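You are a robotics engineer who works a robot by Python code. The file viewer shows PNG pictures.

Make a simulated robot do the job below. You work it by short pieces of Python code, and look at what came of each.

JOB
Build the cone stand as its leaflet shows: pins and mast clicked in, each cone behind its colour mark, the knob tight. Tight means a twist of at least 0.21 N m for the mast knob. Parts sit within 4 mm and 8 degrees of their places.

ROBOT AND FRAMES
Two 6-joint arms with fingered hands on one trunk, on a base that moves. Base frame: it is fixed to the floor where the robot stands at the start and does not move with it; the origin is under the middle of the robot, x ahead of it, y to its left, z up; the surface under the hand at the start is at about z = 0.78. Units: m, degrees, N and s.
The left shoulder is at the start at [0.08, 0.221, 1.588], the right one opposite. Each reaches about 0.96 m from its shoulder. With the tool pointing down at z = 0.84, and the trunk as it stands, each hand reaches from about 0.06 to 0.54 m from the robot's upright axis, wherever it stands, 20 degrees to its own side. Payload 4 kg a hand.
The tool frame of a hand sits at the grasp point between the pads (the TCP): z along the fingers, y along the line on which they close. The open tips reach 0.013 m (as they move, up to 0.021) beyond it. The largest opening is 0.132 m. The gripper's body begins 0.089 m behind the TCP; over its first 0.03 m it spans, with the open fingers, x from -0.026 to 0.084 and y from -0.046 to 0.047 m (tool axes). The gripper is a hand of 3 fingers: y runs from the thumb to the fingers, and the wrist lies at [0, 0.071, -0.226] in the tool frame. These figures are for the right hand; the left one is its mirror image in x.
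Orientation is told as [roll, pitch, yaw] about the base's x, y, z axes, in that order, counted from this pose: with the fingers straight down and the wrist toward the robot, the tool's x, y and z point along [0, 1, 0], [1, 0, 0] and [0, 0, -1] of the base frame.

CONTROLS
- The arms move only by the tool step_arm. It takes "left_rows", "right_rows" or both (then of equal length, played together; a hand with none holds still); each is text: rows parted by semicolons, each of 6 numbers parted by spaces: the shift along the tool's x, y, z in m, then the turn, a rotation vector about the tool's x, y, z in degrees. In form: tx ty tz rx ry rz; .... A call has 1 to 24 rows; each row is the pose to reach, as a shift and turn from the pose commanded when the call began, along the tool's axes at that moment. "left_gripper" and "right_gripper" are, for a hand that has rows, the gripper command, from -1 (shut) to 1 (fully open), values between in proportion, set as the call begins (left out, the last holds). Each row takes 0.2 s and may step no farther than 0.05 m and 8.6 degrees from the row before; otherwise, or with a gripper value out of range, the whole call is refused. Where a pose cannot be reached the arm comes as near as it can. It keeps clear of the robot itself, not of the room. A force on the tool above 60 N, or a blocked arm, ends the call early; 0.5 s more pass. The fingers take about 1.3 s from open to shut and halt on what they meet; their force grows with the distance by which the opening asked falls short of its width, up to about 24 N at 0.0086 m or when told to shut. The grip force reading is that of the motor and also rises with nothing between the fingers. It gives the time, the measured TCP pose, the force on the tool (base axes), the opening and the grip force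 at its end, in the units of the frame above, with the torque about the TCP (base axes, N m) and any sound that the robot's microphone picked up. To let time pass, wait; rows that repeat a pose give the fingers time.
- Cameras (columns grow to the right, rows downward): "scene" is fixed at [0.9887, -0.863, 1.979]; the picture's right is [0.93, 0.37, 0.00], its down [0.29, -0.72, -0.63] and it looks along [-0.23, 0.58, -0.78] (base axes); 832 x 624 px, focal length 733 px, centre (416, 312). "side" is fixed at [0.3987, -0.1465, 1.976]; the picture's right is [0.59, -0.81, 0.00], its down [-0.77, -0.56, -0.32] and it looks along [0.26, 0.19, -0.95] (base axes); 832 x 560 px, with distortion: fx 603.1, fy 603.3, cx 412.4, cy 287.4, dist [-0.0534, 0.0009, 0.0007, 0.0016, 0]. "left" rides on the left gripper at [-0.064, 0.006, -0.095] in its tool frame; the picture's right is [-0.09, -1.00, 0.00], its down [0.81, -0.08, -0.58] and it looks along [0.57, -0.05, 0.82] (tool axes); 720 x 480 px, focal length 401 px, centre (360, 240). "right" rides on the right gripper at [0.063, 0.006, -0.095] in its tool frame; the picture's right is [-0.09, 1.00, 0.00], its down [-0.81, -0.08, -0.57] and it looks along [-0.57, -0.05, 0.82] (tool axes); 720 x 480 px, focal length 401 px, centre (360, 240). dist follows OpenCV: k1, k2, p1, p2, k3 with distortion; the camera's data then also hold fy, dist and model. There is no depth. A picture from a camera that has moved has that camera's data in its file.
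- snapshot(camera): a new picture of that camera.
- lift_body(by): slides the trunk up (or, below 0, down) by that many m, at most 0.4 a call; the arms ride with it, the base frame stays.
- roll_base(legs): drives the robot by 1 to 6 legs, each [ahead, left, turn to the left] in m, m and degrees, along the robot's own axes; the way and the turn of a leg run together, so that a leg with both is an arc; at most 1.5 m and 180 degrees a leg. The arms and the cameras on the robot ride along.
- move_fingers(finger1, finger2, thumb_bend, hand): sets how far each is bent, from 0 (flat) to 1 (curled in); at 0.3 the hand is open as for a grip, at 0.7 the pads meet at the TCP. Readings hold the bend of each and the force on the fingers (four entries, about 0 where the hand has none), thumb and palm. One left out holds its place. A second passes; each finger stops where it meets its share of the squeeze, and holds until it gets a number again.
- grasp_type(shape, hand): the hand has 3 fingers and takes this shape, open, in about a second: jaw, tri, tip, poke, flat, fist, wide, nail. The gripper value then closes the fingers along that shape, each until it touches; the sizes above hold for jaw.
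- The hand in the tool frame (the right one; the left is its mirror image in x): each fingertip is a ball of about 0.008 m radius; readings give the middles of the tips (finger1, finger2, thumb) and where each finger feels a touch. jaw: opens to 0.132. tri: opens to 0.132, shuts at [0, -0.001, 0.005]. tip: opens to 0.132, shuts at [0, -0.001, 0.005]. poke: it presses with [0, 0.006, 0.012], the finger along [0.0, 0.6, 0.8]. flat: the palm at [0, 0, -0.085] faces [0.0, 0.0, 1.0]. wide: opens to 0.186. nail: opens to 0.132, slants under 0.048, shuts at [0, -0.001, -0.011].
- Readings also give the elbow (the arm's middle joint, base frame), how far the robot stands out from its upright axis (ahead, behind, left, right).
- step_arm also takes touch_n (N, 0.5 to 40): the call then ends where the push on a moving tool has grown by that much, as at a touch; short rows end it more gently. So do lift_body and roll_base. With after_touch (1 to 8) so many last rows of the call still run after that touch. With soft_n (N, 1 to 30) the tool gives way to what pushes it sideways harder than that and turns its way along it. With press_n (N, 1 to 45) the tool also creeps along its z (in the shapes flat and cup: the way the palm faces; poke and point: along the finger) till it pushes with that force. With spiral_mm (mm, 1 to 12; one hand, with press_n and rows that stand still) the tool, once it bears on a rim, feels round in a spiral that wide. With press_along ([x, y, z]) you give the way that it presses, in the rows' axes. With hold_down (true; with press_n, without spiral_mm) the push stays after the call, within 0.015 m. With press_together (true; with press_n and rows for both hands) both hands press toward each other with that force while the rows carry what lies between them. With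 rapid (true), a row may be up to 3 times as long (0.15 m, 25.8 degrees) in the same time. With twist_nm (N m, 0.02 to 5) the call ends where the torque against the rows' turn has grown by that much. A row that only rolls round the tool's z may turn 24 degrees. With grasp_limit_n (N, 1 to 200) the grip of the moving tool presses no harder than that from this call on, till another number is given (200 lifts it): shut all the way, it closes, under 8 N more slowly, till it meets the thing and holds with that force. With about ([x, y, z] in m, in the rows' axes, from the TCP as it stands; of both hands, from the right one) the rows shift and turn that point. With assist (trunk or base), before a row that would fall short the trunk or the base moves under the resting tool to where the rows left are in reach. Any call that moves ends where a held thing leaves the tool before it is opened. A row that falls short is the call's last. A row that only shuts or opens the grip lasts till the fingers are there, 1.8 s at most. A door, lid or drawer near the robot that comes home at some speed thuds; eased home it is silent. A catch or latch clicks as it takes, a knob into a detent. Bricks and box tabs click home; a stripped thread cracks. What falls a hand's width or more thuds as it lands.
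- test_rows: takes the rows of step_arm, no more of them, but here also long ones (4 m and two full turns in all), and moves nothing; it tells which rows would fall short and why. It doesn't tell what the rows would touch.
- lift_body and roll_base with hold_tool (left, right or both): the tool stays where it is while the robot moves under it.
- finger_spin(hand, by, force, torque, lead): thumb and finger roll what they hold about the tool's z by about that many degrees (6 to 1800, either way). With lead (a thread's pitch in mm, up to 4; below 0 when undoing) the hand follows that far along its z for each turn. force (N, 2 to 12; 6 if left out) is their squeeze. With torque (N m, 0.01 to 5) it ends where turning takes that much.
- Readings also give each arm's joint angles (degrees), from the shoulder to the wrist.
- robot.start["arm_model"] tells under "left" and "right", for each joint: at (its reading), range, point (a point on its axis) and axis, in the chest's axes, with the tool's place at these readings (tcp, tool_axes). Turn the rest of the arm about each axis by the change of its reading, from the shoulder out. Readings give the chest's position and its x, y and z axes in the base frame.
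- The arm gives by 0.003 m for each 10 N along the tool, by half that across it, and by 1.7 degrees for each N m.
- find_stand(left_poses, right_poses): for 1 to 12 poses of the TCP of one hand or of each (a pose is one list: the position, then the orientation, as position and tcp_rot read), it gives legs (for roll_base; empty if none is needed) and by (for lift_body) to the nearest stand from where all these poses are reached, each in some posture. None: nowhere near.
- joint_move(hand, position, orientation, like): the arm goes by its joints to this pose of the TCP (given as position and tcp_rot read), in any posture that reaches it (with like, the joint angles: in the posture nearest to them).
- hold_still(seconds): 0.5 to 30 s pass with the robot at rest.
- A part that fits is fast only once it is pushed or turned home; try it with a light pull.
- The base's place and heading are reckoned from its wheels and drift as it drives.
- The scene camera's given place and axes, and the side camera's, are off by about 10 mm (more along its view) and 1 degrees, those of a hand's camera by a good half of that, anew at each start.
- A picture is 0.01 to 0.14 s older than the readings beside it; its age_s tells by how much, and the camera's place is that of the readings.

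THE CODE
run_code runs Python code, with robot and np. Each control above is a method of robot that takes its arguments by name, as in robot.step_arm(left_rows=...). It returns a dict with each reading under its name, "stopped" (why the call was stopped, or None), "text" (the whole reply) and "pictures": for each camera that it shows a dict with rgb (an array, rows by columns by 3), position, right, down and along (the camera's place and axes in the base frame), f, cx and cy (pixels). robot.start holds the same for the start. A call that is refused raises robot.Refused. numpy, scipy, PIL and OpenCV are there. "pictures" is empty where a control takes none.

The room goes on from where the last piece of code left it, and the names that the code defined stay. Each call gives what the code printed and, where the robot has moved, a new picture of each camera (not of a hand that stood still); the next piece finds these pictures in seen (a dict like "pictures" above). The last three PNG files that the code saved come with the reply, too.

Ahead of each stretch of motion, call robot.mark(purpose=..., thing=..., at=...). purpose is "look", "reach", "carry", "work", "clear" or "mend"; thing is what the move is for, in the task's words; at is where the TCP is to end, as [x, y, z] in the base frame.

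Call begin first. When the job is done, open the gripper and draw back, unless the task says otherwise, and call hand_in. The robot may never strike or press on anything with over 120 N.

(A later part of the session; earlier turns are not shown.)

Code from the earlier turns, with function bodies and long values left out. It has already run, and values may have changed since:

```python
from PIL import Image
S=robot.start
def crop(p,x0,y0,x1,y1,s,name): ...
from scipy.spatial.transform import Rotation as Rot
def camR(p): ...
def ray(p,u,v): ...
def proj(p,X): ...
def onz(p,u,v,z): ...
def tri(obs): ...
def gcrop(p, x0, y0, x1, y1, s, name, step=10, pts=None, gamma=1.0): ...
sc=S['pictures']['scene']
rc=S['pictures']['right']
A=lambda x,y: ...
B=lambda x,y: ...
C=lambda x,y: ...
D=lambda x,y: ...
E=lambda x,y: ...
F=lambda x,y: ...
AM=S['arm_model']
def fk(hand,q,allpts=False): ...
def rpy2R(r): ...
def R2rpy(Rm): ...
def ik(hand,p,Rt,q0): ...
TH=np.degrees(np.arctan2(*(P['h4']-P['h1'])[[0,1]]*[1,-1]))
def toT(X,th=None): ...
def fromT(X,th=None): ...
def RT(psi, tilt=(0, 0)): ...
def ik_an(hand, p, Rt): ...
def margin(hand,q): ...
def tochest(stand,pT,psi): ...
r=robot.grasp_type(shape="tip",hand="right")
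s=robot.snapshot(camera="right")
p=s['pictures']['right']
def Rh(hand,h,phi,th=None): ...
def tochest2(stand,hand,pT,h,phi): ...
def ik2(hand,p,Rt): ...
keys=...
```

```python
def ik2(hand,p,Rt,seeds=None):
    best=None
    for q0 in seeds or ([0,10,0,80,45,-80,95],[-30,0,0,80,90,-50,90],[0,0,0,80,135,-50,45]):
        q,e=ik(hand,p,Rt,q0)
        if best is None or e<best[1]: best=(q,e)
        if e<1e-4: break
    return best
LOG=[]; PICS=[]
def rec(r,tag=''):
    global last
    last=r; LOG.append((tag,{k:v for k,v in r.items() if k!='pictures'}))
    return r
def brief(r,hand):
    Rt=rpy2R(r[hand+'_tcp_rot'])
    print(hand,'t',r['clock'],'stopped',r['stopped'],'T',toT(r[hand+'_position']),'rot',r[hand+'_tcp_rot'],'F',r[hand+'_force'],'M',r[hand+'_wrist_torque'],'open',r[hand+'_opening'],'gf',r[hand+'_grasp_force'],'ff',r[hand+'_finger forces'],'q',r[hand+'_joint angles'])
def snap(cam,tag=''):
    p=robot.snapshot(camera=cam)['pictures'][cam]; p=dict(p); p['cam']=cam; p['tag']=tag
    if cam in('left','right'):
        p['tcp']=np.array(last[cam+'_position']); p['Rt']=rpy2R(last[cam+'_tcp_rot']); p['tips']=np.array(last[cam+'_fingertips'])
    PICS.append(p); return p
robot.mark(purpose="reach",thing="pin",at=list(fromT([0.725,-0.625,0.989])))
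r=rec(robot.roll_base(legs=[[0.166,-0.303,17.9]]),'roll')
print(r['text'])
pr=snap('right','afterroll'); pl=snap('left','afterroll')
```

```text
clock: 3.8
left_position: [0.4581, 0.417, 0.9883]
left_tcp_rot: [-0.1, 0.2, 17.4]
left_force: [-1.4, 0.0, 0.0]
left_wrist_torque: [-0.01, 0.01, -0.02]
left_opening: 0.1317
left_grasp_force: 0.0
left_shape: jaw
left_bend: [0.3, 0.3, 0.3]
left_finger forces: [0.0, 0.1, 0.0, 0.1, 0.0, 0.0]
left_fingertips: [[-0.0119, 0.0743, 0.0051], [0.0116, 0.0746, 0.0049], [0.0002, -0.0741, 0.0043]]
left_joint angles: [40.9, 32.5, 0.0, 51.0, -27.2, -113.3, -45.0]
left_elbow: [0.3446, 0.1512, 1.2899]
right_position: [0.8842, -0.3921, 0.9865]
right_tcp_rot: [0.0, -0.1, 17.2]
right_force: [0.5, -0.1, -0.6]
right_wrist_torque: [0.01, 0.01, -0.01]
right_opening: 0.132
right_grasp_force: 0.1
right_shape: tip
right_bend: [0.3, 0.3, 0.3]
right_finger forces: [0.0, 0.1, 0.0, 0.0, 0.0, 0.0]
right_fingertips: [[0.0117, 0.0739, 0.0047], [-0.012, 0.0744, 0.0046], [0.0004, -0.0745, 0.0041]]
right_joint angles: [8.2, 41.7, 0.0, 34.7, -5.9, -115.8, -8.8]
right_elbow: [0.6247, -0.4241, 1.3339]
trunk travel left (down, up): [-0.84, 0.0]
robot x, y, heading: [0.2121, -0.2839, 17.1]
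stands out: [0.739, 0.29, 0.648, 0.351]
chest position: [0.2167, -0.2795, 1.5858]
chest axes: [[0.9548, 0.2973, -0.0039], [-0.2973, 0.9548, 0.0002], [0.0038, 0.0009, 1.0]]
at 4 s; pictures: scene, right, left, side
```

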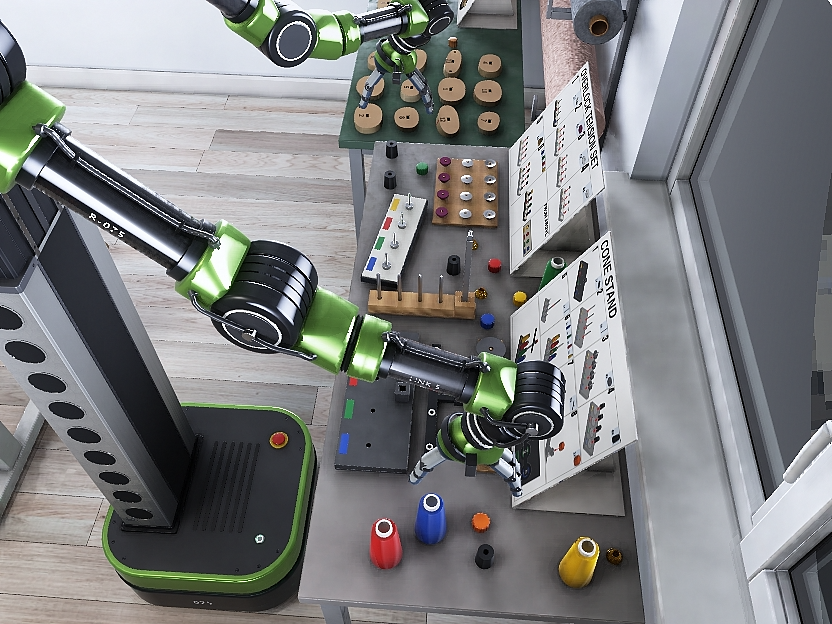

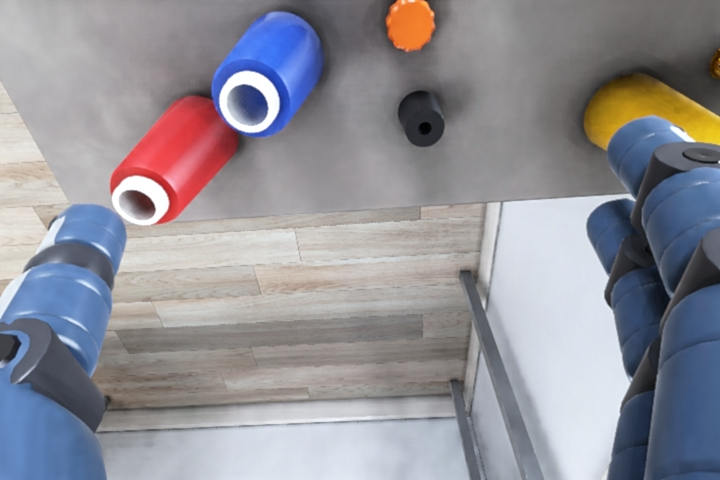

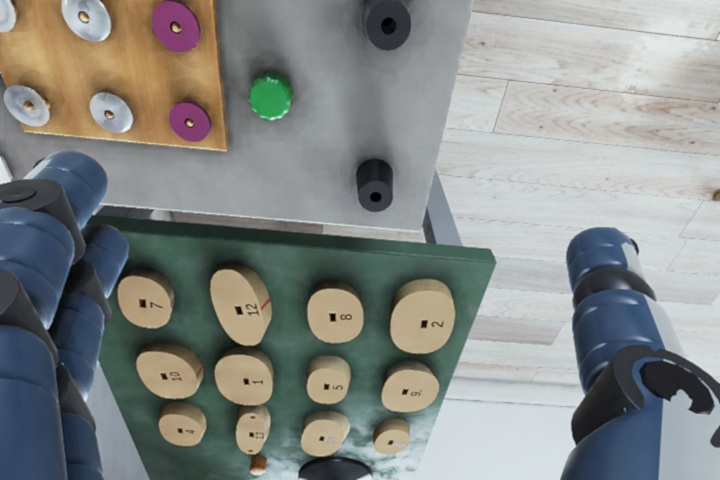

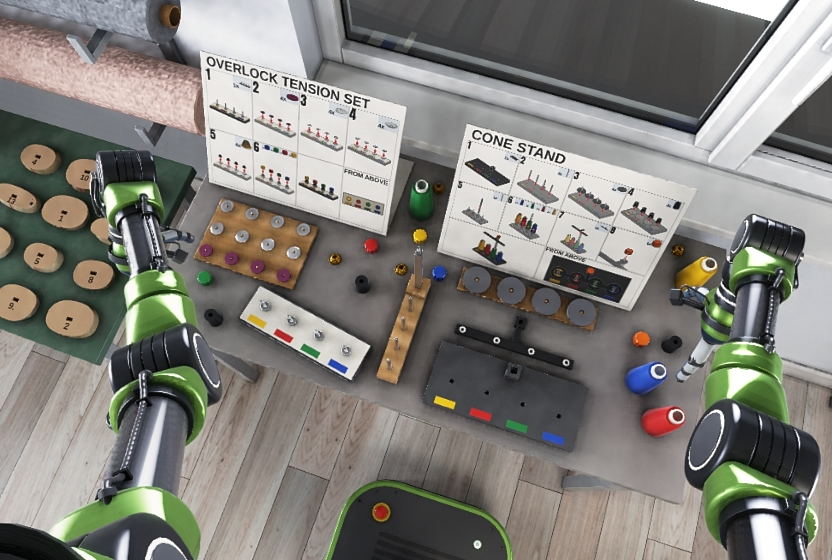

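```python
def chest(r=None):
    r=r or last; return np.array(r['chest position']),np.array(r['chest axes']).T
def w2c(p,Rt,dz=0):
    c,Rc=chest(); U,_,V=np.linalg.svd(Rc); Rc=U@V; return Rc.T@(np.array(p)-c-[0,0,dz]),Rc.T@Rt
def c2w(p,Rt,dz=0):
    c,Rc=chest(); U,_,V=np.linalg.svd(Rc); Rc=U@V; return Rc@p+c+[0,0,dz],Rc@Rt
def cur(hand): return np.array(last[hand+'_position'],float),rpy2R(last[hand+'_tcp_rot'])
def solve(hand,pT,Rt,q0=None,dz=0):
    q0=last[hand+'_joint angles'] if q0 is None else q0
    return ik(hand,*w2c(fromT(pT),Rt,dz),q0)
def jpath(hand,q0,q1,n=12,show=True):
    out=[]
    for s in np.linspace(0,1,n+1):
        q=np.array(q0)*(1-s)+np.array(q1)*s; p,Rt,pts=fk(hand,q,True); pw,Rw=c2w(p,Rt)
        out.append((pw,Rw))
        if show: print(round(s,2),'tcp',toT(pw),'z',toT(Rw[:,2]),'y',toT(Rw[:,1]),'wrist',toT(c2w(pts[5],Rt)[0]))
    return out
qR,e=solve('right',(0.47,-0.20,1.10),Rh('right',0,90),[-70,0,0,70,50,44,49]); print(qR,e)
jpath('right',last['right_joint angles'],qR)
for hd in (30,45,60):
  for z in (1.08,1.12):
    qL,e=solve('left',(0.52,0.235,z),Rh('left',hd,0),[50,10,0,80,40,-80,95]); print(hd,z,qL,e)
qL,e=solve('left',(0.52,0.235,1.10),Rh('left',45,0),[50,10,0,80,40,-80,95])
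jpath('left',last['left_joint angles'],qL)
for n,pT,hd,phi in [('k1',(0.516,0.345,0.8),45,0),('k1',(0.516,0.345,0.8),0,0),('k2',(0.523,0.232,0.8),20,0),('k2',(0.523,0.232,0.8),0,0),('k3',(0.688,-0.032,0.8),0,0),('h1',(0.553,-0.268,0.94),0,0),('h3',(0.553,-0.412,0.94),0,0),('h3',(0.553,-0.412,0.8),0,0),('green',(0.898,-0.09,0.86),0,60),('c3',(0.553,-0.412,0.97),0,60),('c3',(0.553,-0.412,0.97),0,40),('c3',(0.553,-0.412,0.87),0,40)]:
    q,e=solve('left',pT,Rh('left',hd,phi),[50,10,0,80,40,-80,95],dz=-0.15); print(n,hd,np.round(q),round(e,4))
```

```text
[-80.5665 -11.6586   0.      89.1742  75.727   41.8819  18.7953] 2.5709234743912135e-11
0.0 tcp [ 0.7206 -0.6422  0.9873] z [ 0.0024 -0.0009 -1.    ] y [ 1.     -0.0049  0.0024] wrist [ 0.7908 -0.6423  1.2131]
0.08 tcp [ 0.7617 -0.5501  0.9574] z [ 0.2365  0.0834 -0.9681] y [0.9684 0.0614 0.2419] wrist [ 0.7768 -0.5646  1.1929]
0.17 tcp [ 0.7873 -0.4519  0.9442] z [ 0.4365  0.1991 -0.8774] y [0.8873 0.0665 0.4565] wrist [ 0.7515 -0.4921  1.1745]
0.25 tcp [ 0.795  -0.355   0.9466] z [ 0.5926  0.3201 -0.7392] y [0.7787 0.0073 0.6274] wrist [ 0.7163 -0.4266  1.1577]
0.33 tcp [ 0.7848 -0.2666  0.962 ] z [ 0.7049  0.4226 -0.5698] y [ 0.6633 -0.1079  0.7406] wrist [ 0.6726 -0.3696  1.1429]
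0.42 tcp [ 0.7592 -0.1932  0.9866] z [ 0.7809  0.4892 -0.3885] y [ 0.5566 -0.2625  0.7883] wrist [ 0.6223 -0.322   1.13  ]
0.5 tcp [ 0.7221 -0.1388  1.0161] z [ 0.8323  0.5108 -0.2155] y [ 0.4664 -0.4351  0.7703] wrist [ 0.5673 -0.2848  1.1192]
0.58 tcp [ 0.6782 -0.1055  1.046 ] z [ 0.8707  0.4871 -0.0685] y [ 0.3926 -0.6042  0.6935] wrist [ 0.5095 -0.2581  1.1105]
0.67 tcp [ 0.6318 -0.093   1.0722] z [0.9045 0.4248 0.0385] y [ 0.3289 -0.752   0.5713] wrist [ 0.451  -0.242   1.1039]
0.75 tcp [ 0.5863 -0.0993  1.0917] z [0.9374 0.3346 0.0973] y [ 0.2657 -0.8671  0.4214] wrist [ 0.3936 -0.236   1.0996]
0.83 tcp [ 0.5438 -0.1214  1.1028] z [0.9679 0.2278 0.1064] y [ 0.1935 -0.945   0.2638] wrist [ 0.3391 -0.2396  1.0975]
0.92 tcp [ 0.5051 -0.156   1.1052] z [0.991  0.1143 0.0704] y [ 0.1055 -0.9875  0.1178] wrist [ 0.2889 -0.2515  1.0976]
1.0 tcp [ 0.47 -0.2   1.1 ] z [ 1. -0. -0.] y [ 0. -1.  0.] wrist [ 0.2444 -0.2707  1.1   ]
30 1.08 [  54.9408   17.9207    0.       88.2924   41.1582 -115.       82.0057] 0.013564671562126531
30 1.12 [  54.8032   17.1713    0.       94.9504   42.9256 -115.       86.8801] 0.03105211972022578
45 1.08 [  55.8729   16.692     0.       90.9669   42.3857 -110.191    93.7244] 1.5079375526113278e-09
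45 1.12 [  55.8786   18.2279    0.       95.6261   44.1423 -114.7087   98.3132] 7.577615327868656e-14
60 1.08 [  55.997    13.914     0.       94.8644   40.9443 -101.615   105.4689] 1.151656965779347e-14
60 1.12 [  56.0029   15.5561    0.       99.4858   41.9778 -106.315   109.7368] 1.850100600709912e-12
0.0 tcp [0.5591 0.2589 0.9882] z [ 0.0004  0.0015 -1.    ] y [ 1.     -0.003   0.0004] wrist [0.6297 0.2584 1.2139]
0.08 tcp [0.5687 0.271  0.9912] z [ 0.0844  0.0841 -0.9929] y [0.9776 0.186  0.0988] wrist [0.6187 0.2652 1.2222]
0.17 tcp [0.5745 0.2825 0.9969] z [ 0.1402  0.1653 -0.9762] y [0.9097 0.3678 0.1929] wrist [0.6072 0.2712 1.2308]
0.25 tcp [0.5766 0.2926 1.0044] z [ 0.1686  0.2389 -0.9563] y [0.7995 0.5343 0.2744] wrist [0.5951 0.2765 1.2395]
0.33 tcp [0.5753 0.3004 1.013 ] z [ 0.1725  0.299  -0.9385] y [0.6533 0.6784 0.3362] wrist [0.5826 0.2809 1.2485]
0.42 tcp [0.5711 0.3053 1.0222] z [ 0.1569  0.3409 -0.9269] y [0.4796 0.7942 0.3732] wrist [0.5696 0.2846 1.2577]
0.5 tcp [0.5647 0.3066 1.0316] z [ 0.1281  0.3608 -0.9238] y [0.2883 0.8777 0.3828] wrist [0.5562 0.2873 1.2671]
0.58 tcp [0.557  0.3042 1.041 ] z [ 0.0926  0.3568 -0.9296] y [0.09   0.9268 0.3646] wrist [0.5424 0.2892 1.2766]
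0.67 tcp [0.5487 0.2977 1.0507] z [ 0.057  0.328 -0.943] y [-0.1051  0.9412  0.3211] wrist [0.5284 0.2902 1.2862]
0.75 tcp [0.5405 0.2872 1.061 ] z [ 0.0268  0.2755 -0.961 ] y [-0.2882  0.9226  0.2565] wrist [0.5141 0.2903 1.2959]
0.83 tcp [0.5329 0.273  1.0723] z [ 0.0059  0.2011 -0.9796] y [-0.4523  0.8742  0.1767] wrist [0.4995 0.2895 1.3057]
0.92 tcp [0.526  0.2555 1.0851] z [-0.0031  0.108  -0.9942] y [-0.5927  0.8005  0.0888] wrist [0.4848 0.2877 1.3156]
1.0 tcp [0.52  0.235 1.1  ] z [ 0.  0. -1.] y [-0.7071  0.7071 -0.    ] wrist [0.47   0.285  1.3256]
k1 45 [ 62.  37.   0.  36.  38. -88.  66.] 0.0
k1 0 [ 59.  50.   0.  12.  20. -95.  27.] 0.0131
k2 20 [  54.   22.    0.   62.   34. -106.   59.] 0.0
k2 0 [  52.   25.    0.   56.   26. -113.   41.] 0.0
k3 0 [ 17.  22.   0.  61.  38. -96.  72.] 0.0
h1 0 [ -13.   -0.    0.  114.   39. -100.  116.] 0.0
h3 0 [-33.   8.   0. 104.  33. -88. 129.] 0.0
h3 0 [-33.   7.   0.  83.  35. -69. 116.] 0.0
green 0 [ 11.  26.   0.  45.  76. -51.  14.] 0.0
c3 0 [-55. -16.   0. 115. -19. -34. 130.] 0.0
c3 0 [-47.  -9.   0. 120.   5. -56. 122.] 0.0
c3 0 [-47. -11.   0. 104.   6. -40. 120.] 0.0
at 4 s; pictures: none, as the robot has not moved
```

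```python
from scipy.spatial.transform import Slerp
def G(w): return float(np.clip(2*w/0.132-1,-1,1))
def ease(n):
    t=np.arange(1,n+1)/n
    if n<=2: return t
    return 0.45*t+0.55*(0.5-0.5*np.cos(np.pi*t))
def poses2rows(hand,poses,base=None):
    p0,Rt0=base or cur(hand)
    return '; '.join(' '.join('%.5f'%v for v in np.r_[Rt0.T@(p-p0),Rot.from_matrix(Rt0.T@Rt).as_rotvec(degrees=True)]) for p,Rt in poses)
def stepsz(poses,base):
    ps=[base]+list(poses)
    return max(np.linalg.norm(b[0]-a[0]) for a,b in zip(ps,ps[1:])),max(Rot.from_matrix(a[1].T@b[1]).magnitude()*180/np.pi for a,b in zip(ps,ps[1:]))
def jposes(hand,q1,n,target=None):
    q0=np.array(last[hand+'_joint angles']); b=cur(hand)
    m0=c2w(*fk(hand,q0)); out=[]
    for s in ease(n):
        p,Rt=c2w(*fk(hand,q0*(1-s)+q1*s))
        dR=Rot.from_rotvec(Rot.from_matrix(b[1]@m0[1].T).as_rotvec()*(1-s)).as_matrix()
        out.append((p+(b[0]-m0[0])*(1-s),dR@Rt))
    return out
qW,e=solve('right',(0.52,-0.37,1.06),Rh('right',0,45),[-30,-10,0,110,20,-50,100]); print(qW,e)
jpath('right',last['right_joint angles'],qW,8)
qR,e=solve('right',(0.47,-0.17,1.08),Rh('right',0,90),[-70,0,0,70,50,44,49]); print(qR,e)
jpath('right',qW,qR,8)
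n=22
PR=jposes('right',qW,n); PL=jposes('left',qL,n)
print(stepsz(PR,cur('right')),stepsz(PL,cur('left')))
t=robot.test_rows(left_rows=poses2rows('left',PL),right_rows=poses2rows('right',PR)); print(t['text'])
```

```text
[-34.7986 -28.2532   0.     121.6155  20.6313 -38.9731  97.9076] 2.570183720972193e-10
0.0 tcp [ 0.7206 -0.6422  0.9873] z [ 0.0024 -0.0009 -1.    ] y [ 1.     -0.0049  0.0024] wrist [ 0.7908 -0.6423  1.2131]
0.12 tcp [ 0.7365 -0.6005  0.9511] z [ 0.2063 -0.1023 -0.9732] y [ 0.9718 -0.0949  0.216 ] wrist [ 0.7586 -0.5841  1.186 ]
0.25 tcp [ 0.7392 -0.5569  0.9318] z [ 0.3838 -0.1704 -0.9076] y [ 0.8865 -0.2073  0.4138] wrist [ 0.7153 -0.533   1.1658]
0.38 tcp [ 0.7275 -0.5142  0.9271] z [ 0.5215 -0.2116 -0.8267] y [ 0.7505 -0.3474  0.5623] wrist [ 0.6629 -0.4909  1.1534]
0.5 tcp [ 0.7021 -0.475   0.9346] z [ 0.6169 -0.23   -0.7527] y [ 0.5815 -0.5114  0.6328] wrist [ 0.6041 -0.4593  1.1492]
0.62 tcp [ 0.6655 -0.441   0.9523] z [ 0.6755 -0.2247 -0.7024] y [ 0.4032 -0.6849  0.6069] wrist [ 0.5416 -0.4387  1.1536]
0.75 tcp [ 0.6208 -0.4126  0.9789] z [ 0.7058 -0.19   -0.6825] y [ 0.2386 -0.8434  0.4815] wrist [ 0.4785 -0.4293  1.1669]
0.88 tcp [ 0.5714 -0.3892  1.0145] z [ 0.7154 -0.1173 -0.6889] y [ 0.1029 -0.9575  0.2698] wrist [ 0.4173 -0.4304  1.189 ]
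1.0 tcp [ 0.52 -0.37  1.06] z [ 0.7071 -0.     -0.7071] y [ 0. -1.  0.] wrist [ 0.3605 -0.4407  1.2195]
[-81.4764  -6.1274   0.      80.4335  72.8617  43.6014  22.9965] 4.8200277734720545e-11
0.0 tcp [ 0.52 -0.37  1.06] z [ 0.7071 -0.     -0.7071] y [ 0. -1.  0.] wrist [ 0.3605 -0.4407  1.2195]
0.12 tcp [ 0.5306 -0.3137  1.0693] z [ 0.7916  0.1351 -0.596 ] y [ 0.1158 -0.9908 -0.0708] wrist [ 0.3603 -0.4142  1.1988]
0.25 tcp [ 0.534  -0.2663  1.0805] z [ 0.8499  0.2297 -0.4743] y [ 0.1944 -0.9732 -0.1229] wrist [ 0.356  -0.3869  1.1789]
0.38 tcp [ 0.5324 -0.229   1.0909] z [ 0.8927  0.2777 -0.3551] y [ 0.2358 -0.959  -0.1573] wrist [ 0.3476 -0.3595  1.1599]
0.5 tcp [ 0.5271 -0.2016  1.0979] z [ 0.927   0.2804 -0.2492] y [ 0.242  -0.9546 -0.1738] wrist [ 0.335  -0.3324  1.1419]
0.62 tcp [ 0.5186 -0.1833  1.1002] z [ 0.956   0.2443 -0.1627] y [ 0.2167 -0.9613 -0.1704] wrist [ 0.3182 -0.3063  1.1249]
0.75 tcp [ 0.5067 -0.1727  1.0973] z [ 0.9793  0.1787 -0.0961] y [ 0.164  -0.976  -0.1433] wrist [ 0.2974 -0.282   1.1089]
0.88 tcp [ 0.4907 -0.1686  1.09  ] z [ 0.9946  0.0937 -0.0446] y [ 0.0896 -0.9922 -0.0877] wrist [ 0.2726 -0.2599  1.0939]
1.0 tcp [ 0.47 -0.17  1.08] z [ 1. -0. -0.] y [ 0. -1.  0.] wrist [ 0.2444 -0.2407  1.08  ]
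(np.float64(0.026558500881770246), 6.961238738587543) (np.float64(0.011762964205627356), 8.672936512695651)
every row is in reach
left fingertips at the last pose, as now bent (base frame): [[0.363, 0.425, 1.095], [0.352, 0.404, 1.095], [0.489, 0.345, 1.096]]
right fingertips at the last pose, as now bent (base frame): [[0.638, -0.264, 1.067], [0.622, -0.269, 1.05], [0.584, -0.125, 1.059]]
at 4 s; pictures: scene, side
```

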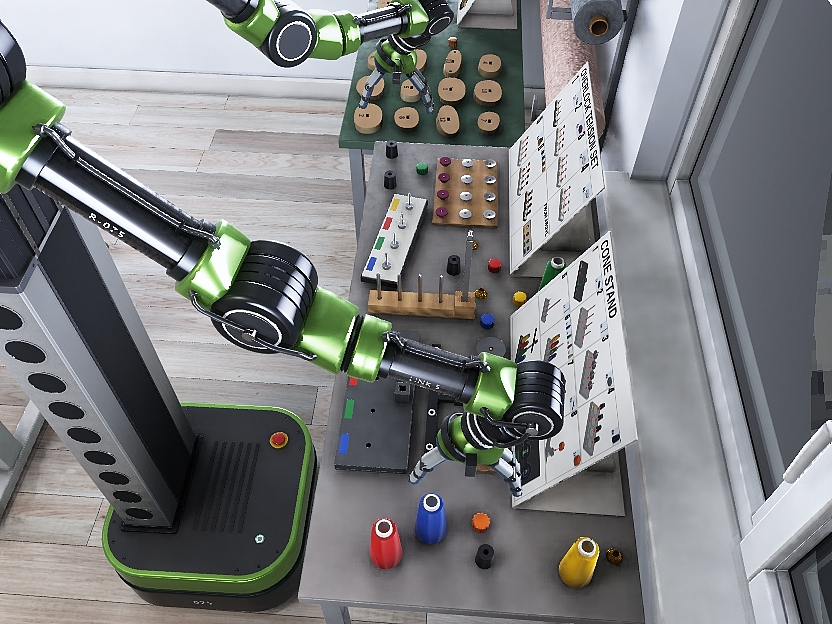

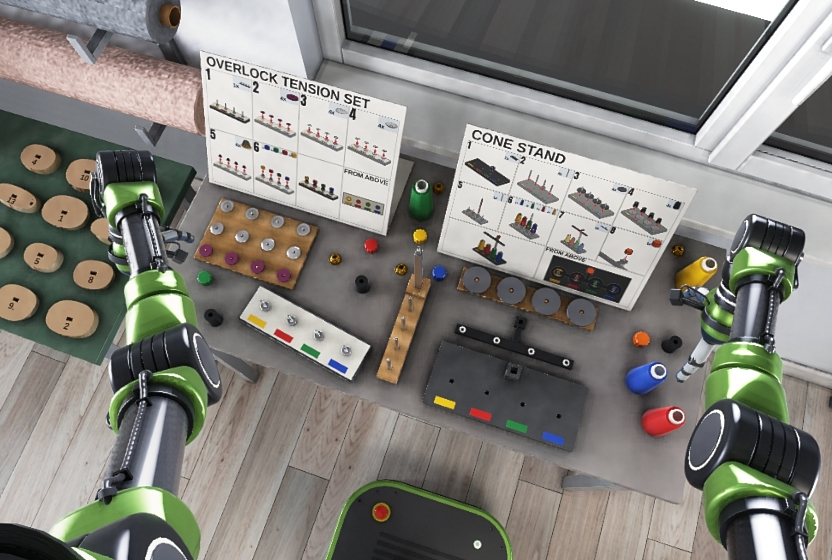

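```python
n=24
PR=jposes('right',qW,n); PL=jposes('left',qL,n)
PR=[(p+np.array([0,0,0.055*np.sin(np.pi*s**0.8)]),Rt) for (p,Rt),s in zip(PR,ease(n))]
print(np.round([toT(p)[2] for p,_ in PR],3),stepsz(PR,cur('right')),stepsz(PL,cur('left')))
t=robot.test_rows(left_rows=poses2rows('left',PL),right_rows=poses2rows('right',PR)); print(t['text'])
if t['text'].startswith('every row'):
    robot.mark(purpose="reach",thing="pin",at=list(PR[-1][0]))
    r=rec(robot.step_arm(left_rows=poses2rows('left',PL),right_rows=poses2rows('right',PR),right_gripper=G(0.04),left_gripper=G(0.05)),'W1')
    print(r['text'])
    print(PR[-1][0],R2rpy(PR[-1][1]),PL[-1][0],R2rpy(PL[-1][1]))
    pr=snap('right','W1'); pl=snap('left','W1')
```

```text
[0.987 0.986 0.984 0.982 0.98  0.979 0.979 0.979 0.98  0.982 0.984 0.988 0.992 0.996 1.001 1.007 1.013 1.02  1.027 1.034 1.041 1.048 1.054 1.06 ] (np.float64(0.02265964843046191), 6.384425528961472) (np.float64(0.010773601975332888), 7.951983634430033)
every row is in reach
left fingertips at the last pose, as now bent (base frame): [[0.363, 0.425, 1.095], [0.352, 0.404, 1.095], [0.489, 0.345, 1.096]]
right fingertips at the last pose, as now bent (base frame): [[0.638, -0.264, 1.067], [0.622, -0.269, 1.05], [0.584, -0.125, 1.059]]
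clock: 9.8
left_position: [0.4236, 0.3795, 1.1001]
left_tcp_rot: [-0.2, 0.4, 152.5]
left_force: [-0.6, 0.1, -0.5]
left_wrist_torque: [-0.02, -0.03, -0.02]
left_opening: 0.0492
left_grasp_force: 0.1
left_shape: jaw
left_bend: [0.55, 0.55, 0.55]
left_finger forces: [0.0, 0.0, 0.0, 0.1, 0.0, 0.0]
left_fingertips: [[-0.0118, 0.0326, 0.0046], [0.0122, 0.0329, 0.0048], [-0.0005, -0.0343, 0.004]]
left_joint angles: [56.1, 16.8, 0.0, 94.1, 43.5, -112.6, 95.7]
left_elbow: [0.2587, 0.0932, 1.2372]
right_position: [0.604, -0.1977, 1.0619]
right_tcp_rot: [44.8, -0.2, -72.1]
right_force: [0.7, 0.3, 0.3]
right_wrist_torque: [0.04, 0.0, -0.01]
right_opening: 0.0403
right_grasp_force: 0.0
right_shape: tip
right_bend: [0.58, 0.58, 0.58]
right_finger forces: [0.0, 0.0, 0.0, 0.0, 0.1, 0.1]
right_fingertips: [[0.0127, 0.0281, 0.0056], [-0.0125, 0.0279, 0.0049], [-0.0002, -0.028, 0.0039]]
right_joint angles: [-34.6, -29.1, 0.0, 122.3, 21.3, -39.2, 97.1]
right_elbow: [0.2608, -0.5842, 1.2412]
left joints allow a turn about the tool's z of: [0.0, -80.0]
right joints allow a turn about the tool's z of: [20.0, -310.0]
trunk travel left (down, up): [-0.84, 0.0]
robot x, y, heading: [0.212, -0.2838, 17.1]
stands out: [0.464, 0.29, 0.685, 0.378]
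chest position: [0.2115, -0.2785, 1.5883]
chest axes: [[0.9547, 0.2975, -0.001], [-0.2975, 0.9547, -0.0009], [0.0007, 0.0012, 1.0]]
[ 0.6074 -0.196   1.06  ] [ 45.       0.     -72.4475] [0.4249 0.3809 1.1   ] [ -0.      -0.     152.5525]
at 10 s; pictures: scene, right, left, side
```

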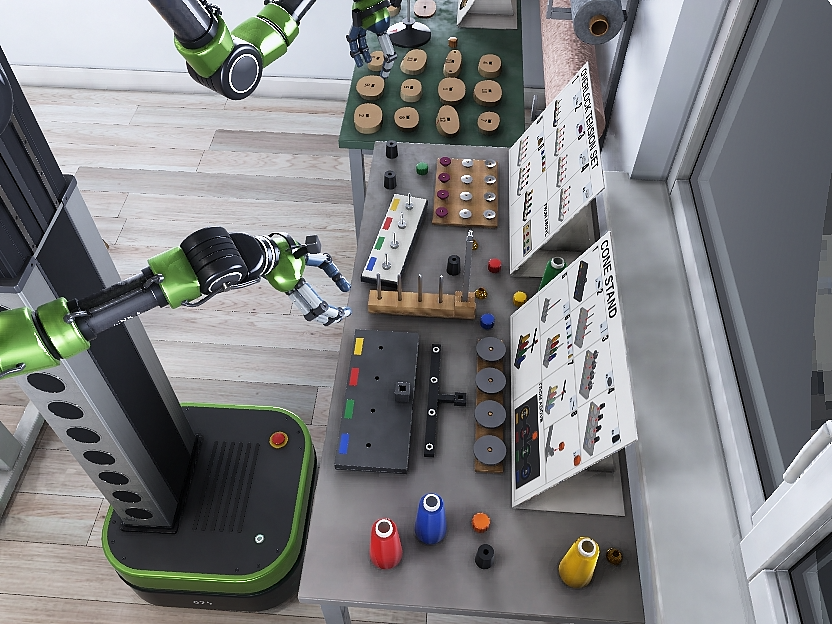

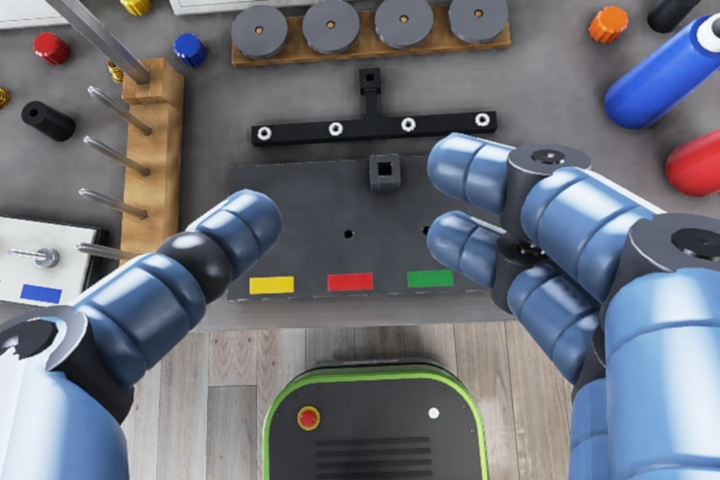

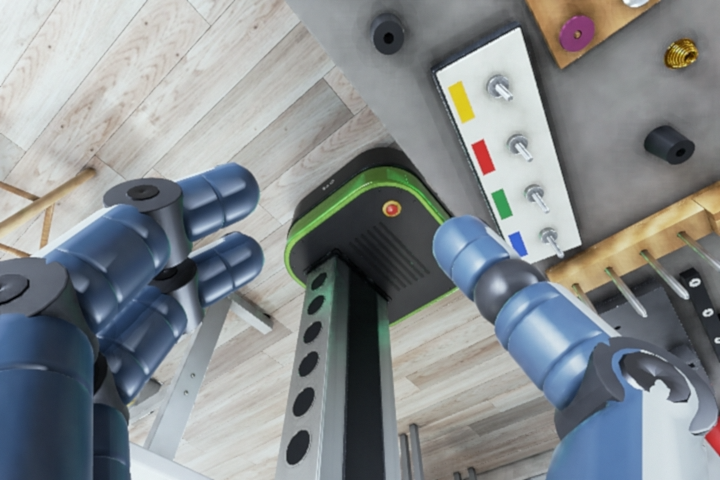

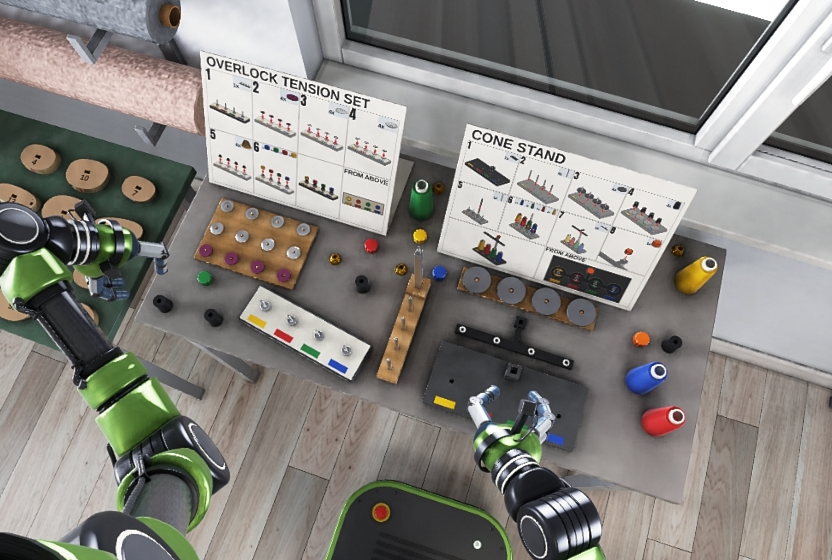

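```python
qR,e=solve('right',(0.47,-0.17,1.08),Rh('right',0,90),[-70,0,0,70,50,44,49]); print(qR,e)
robot.mark(purpose="reach",thing="pin",at=list(fromT((0.47,-0.17,1.08))))
r=rec(robot.joint_move(hand='right',position=[float(v) for v in fromT((0.47,-0.17,1.08))],orientation=[float(v) for v in R2rpy(Rh('right',0,90))],like=[float(v) for v in qR]),'W2')
brief(r,'right')
pr=snap('right','W2'); Image.fromarray(pr['rgb']).save('a.png')
robot.mark(purpose="reach",thing="pin",at=list(fromT((0.47,-0.17,0.92))))
r=rec(robot.lift_body(by=-0.16),'W3'); brief(r,'right'); brief(r,'left'); print(r['chest position'],r['chest axes'])
pr=snap('right','W3'); pl=snap('left','W3')
```

```text
[-80.8447  -6.1725   0.      79.9825  72.1129  43.1498  24.0225] 1.6693526525121565e-11
right t 12.5 stopped None T [ 0.4699 -0.1696  1.079 ] rot [89.9, -0.1, -72.7] F [-0.6, 0.0, -0.3] M [0.02, -0.02, 0.02] open 0.0404 gf 0.0 ff [0.1, 0.0, 0.1, 0.0, 0.0, 0.1] q [-81.6, -6.5, 0.0, 80.6, 73.0, 43.9, 23.0]
right t 14.9 stopped None T [ 0.4689 -0.17    0.9202] rot [89.9, 0.0, -72.6] F [0.5, 0.4, -0.2] M [0.02, 0.01, -0.04] open 0.0404 gf 0.1 ff [0.0, 0.1, 0.1, 0.0, 0.0, 0.0] q [-81.6, -6.5, 0.0, 80.7, 72.9, 43.8, 23.1]
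left t 14.9 stopped None T [0.5164 0.2359 0.9419] rot [-0.2, 0.4, 152.5] F [-0.2, 0.3, 0.3] M [0.01, -0.02, 0.01] open 0.0492 gf 0.0 ff [0.1, 0.1, 0.1, 0.0, 0.0, 0.0] q [56.1, 16.7, 0.0, 94.6, 43.6, -112.8, 96.0]
[0.2129, -0.2784, 1.4282] [[0.9547, 0.2975, -0.0014], [-0.2975, 0.9547, -0.0015], [0.0009, 0.0019, 1.0]]
at 15 s; pictures: scene, right, left, side, a.png
```

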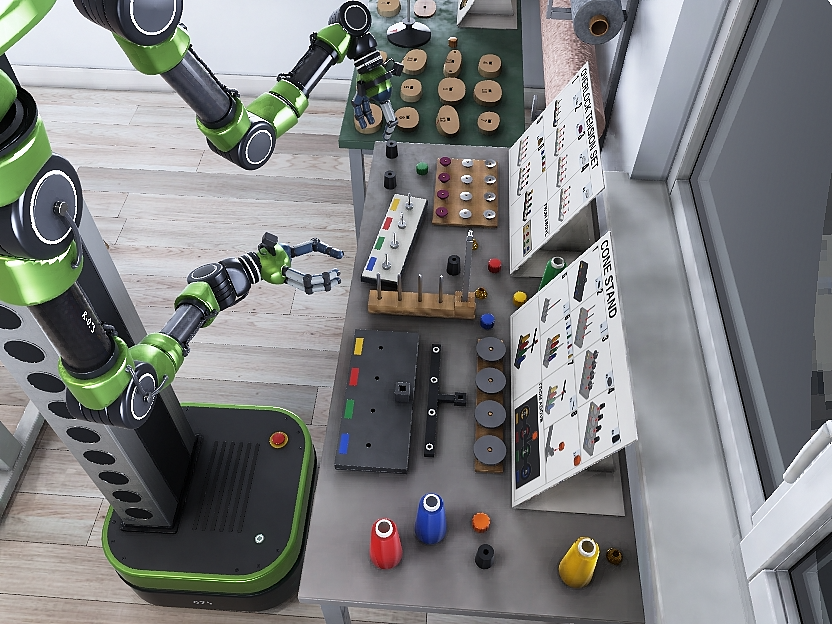

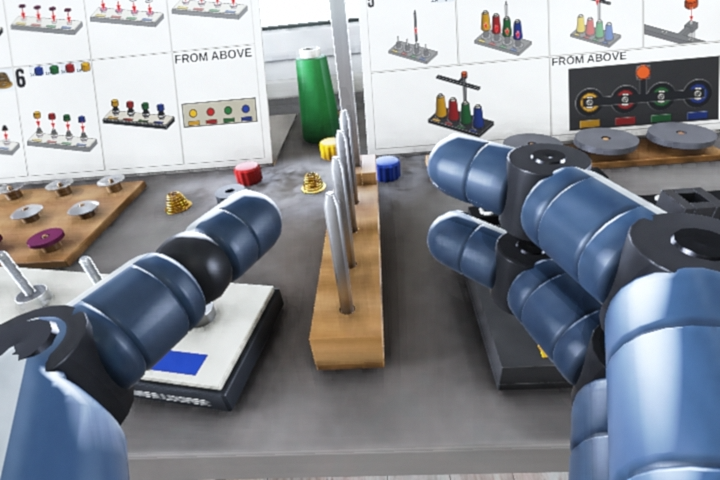

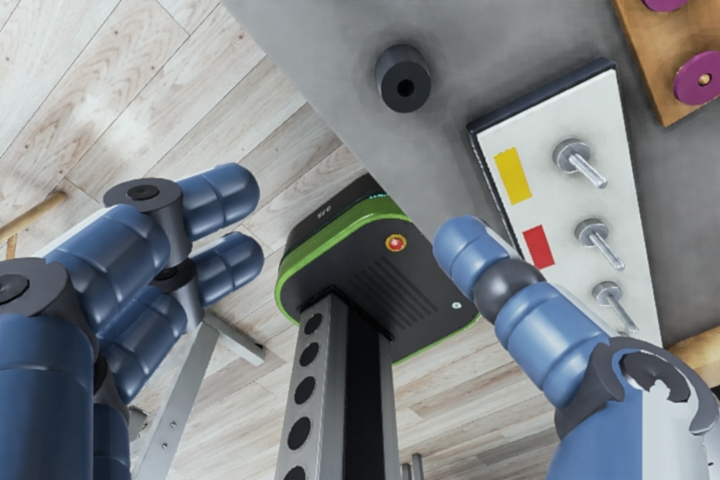

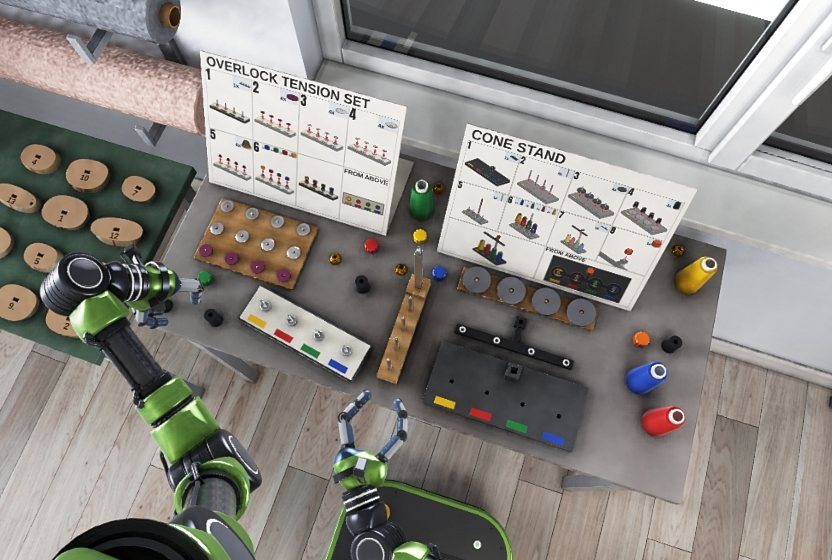

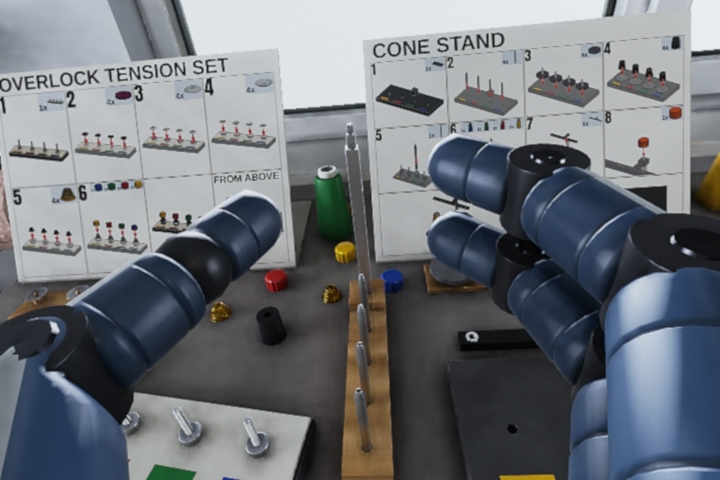

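```python
psc=snap('scene','W3'); psd=snap('side','W3')
def pic(cam,tag): return [p for p in PICS if p['cam']==cam and p['tag']==tag][-1]
w1=pic('right','W1'); w2=pic('right','W2'); w3=pic('right','W3')
gcrop(w1,0,0,260,320,4,'a.png',step=20)
gcrop(w1,220,0,520,320,4,'b.png',step=20,gamma=0.8)
gcrop(w3,280,100,420,380,5,'c.png',step=10)
```

```text
at 15 s; pictures: a.png, b.png, c.png
```

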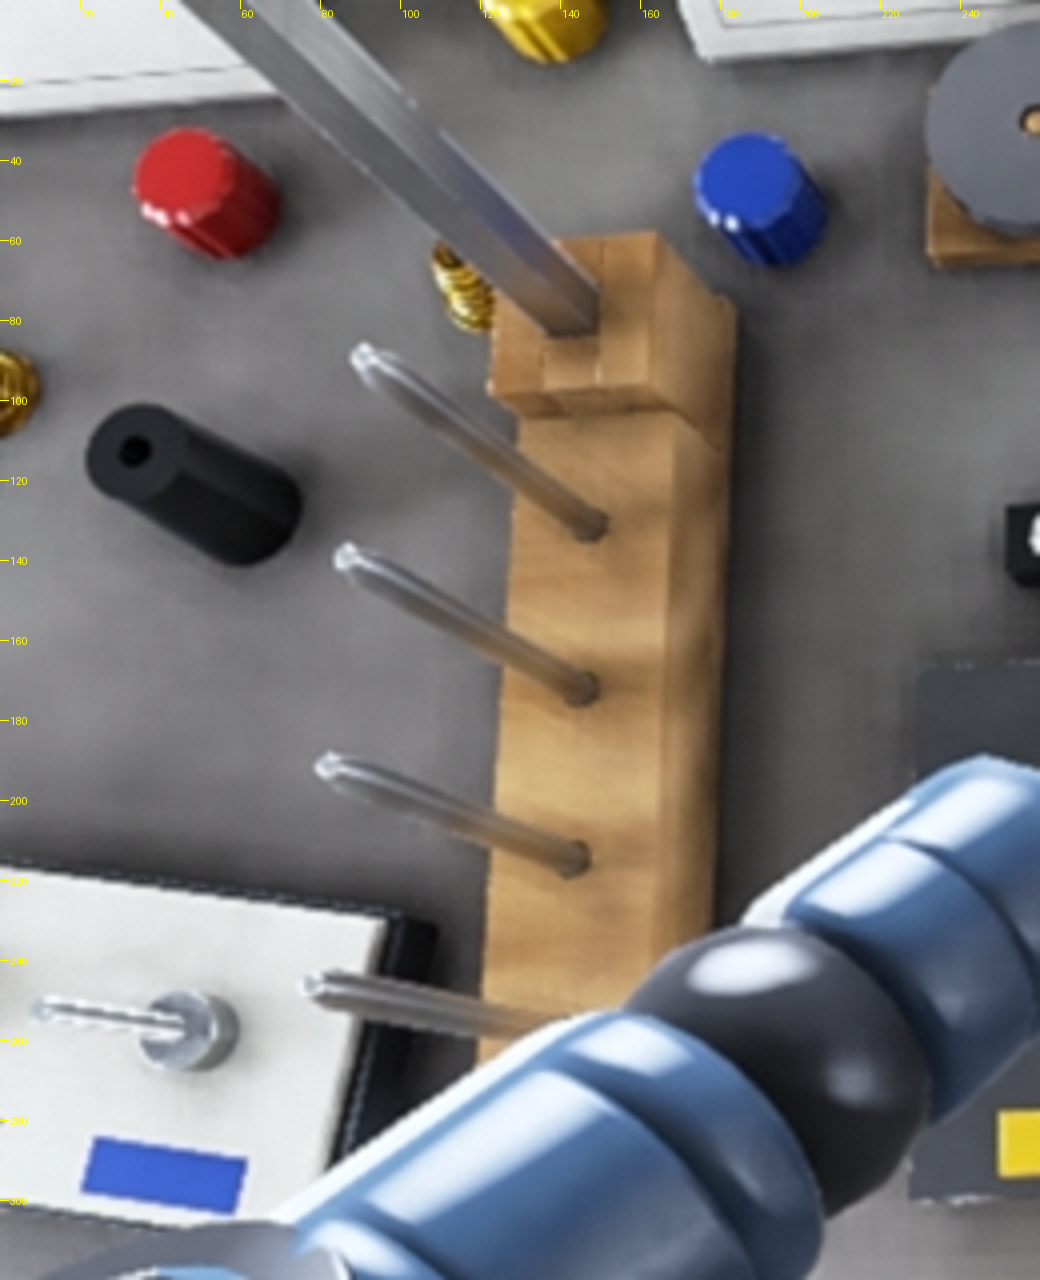

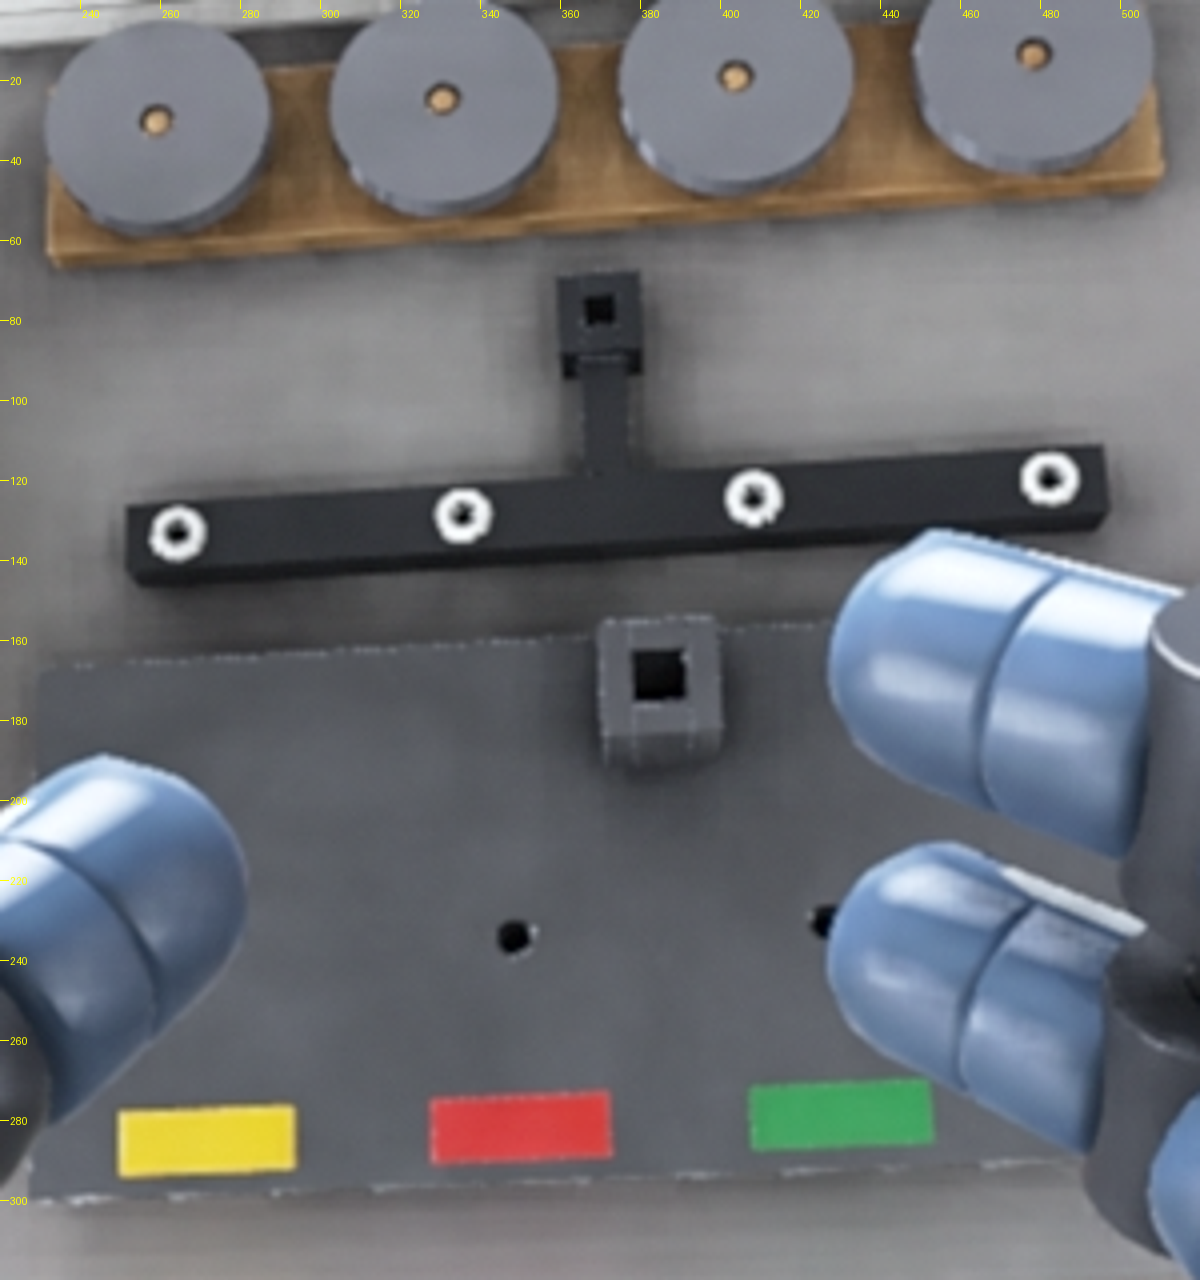

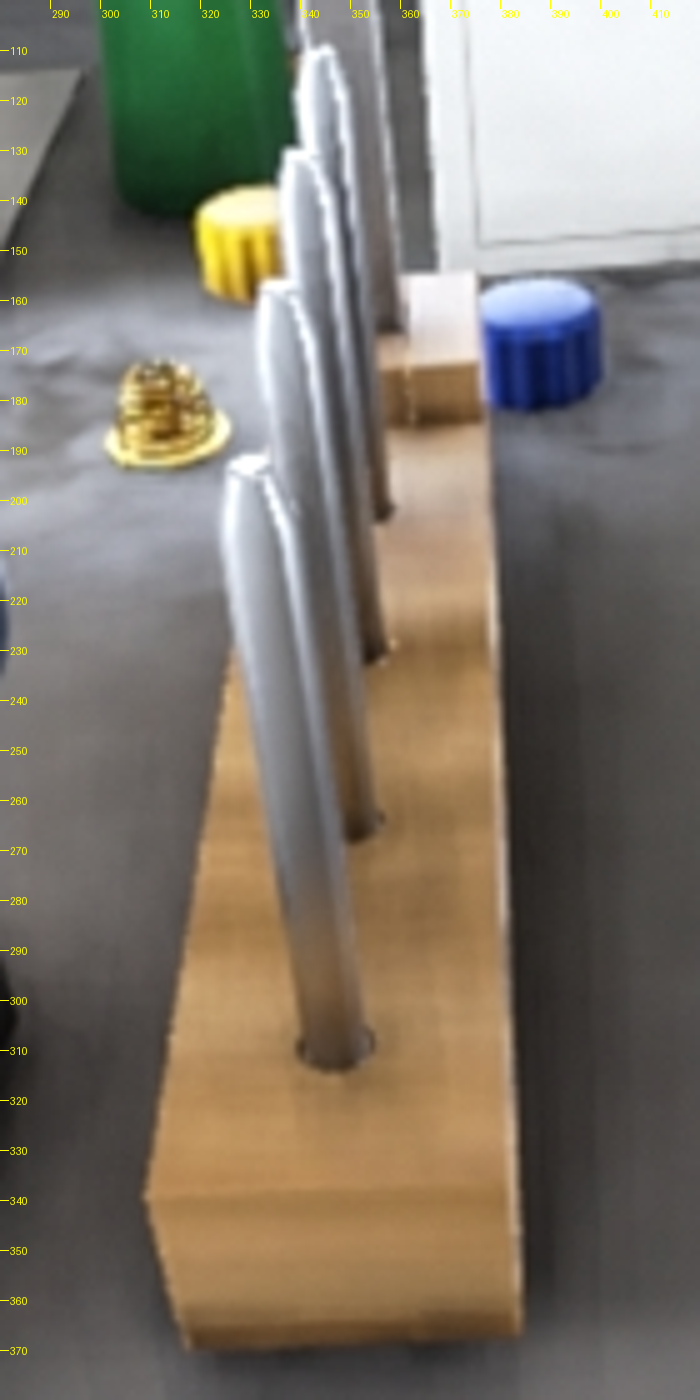

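```python
gcrop(w2,250,230,540,480,4.5,'a.png',step=10,gamma=0.8)
gcrop(w3,480,40,720,220,5,'b.png',step=10)
gcrop(w2,360,20,720,190,4,'c.png',step=20,gamma=0.9)
```

```text
at 15 s; pictures: a.png, b.png, c.png
```

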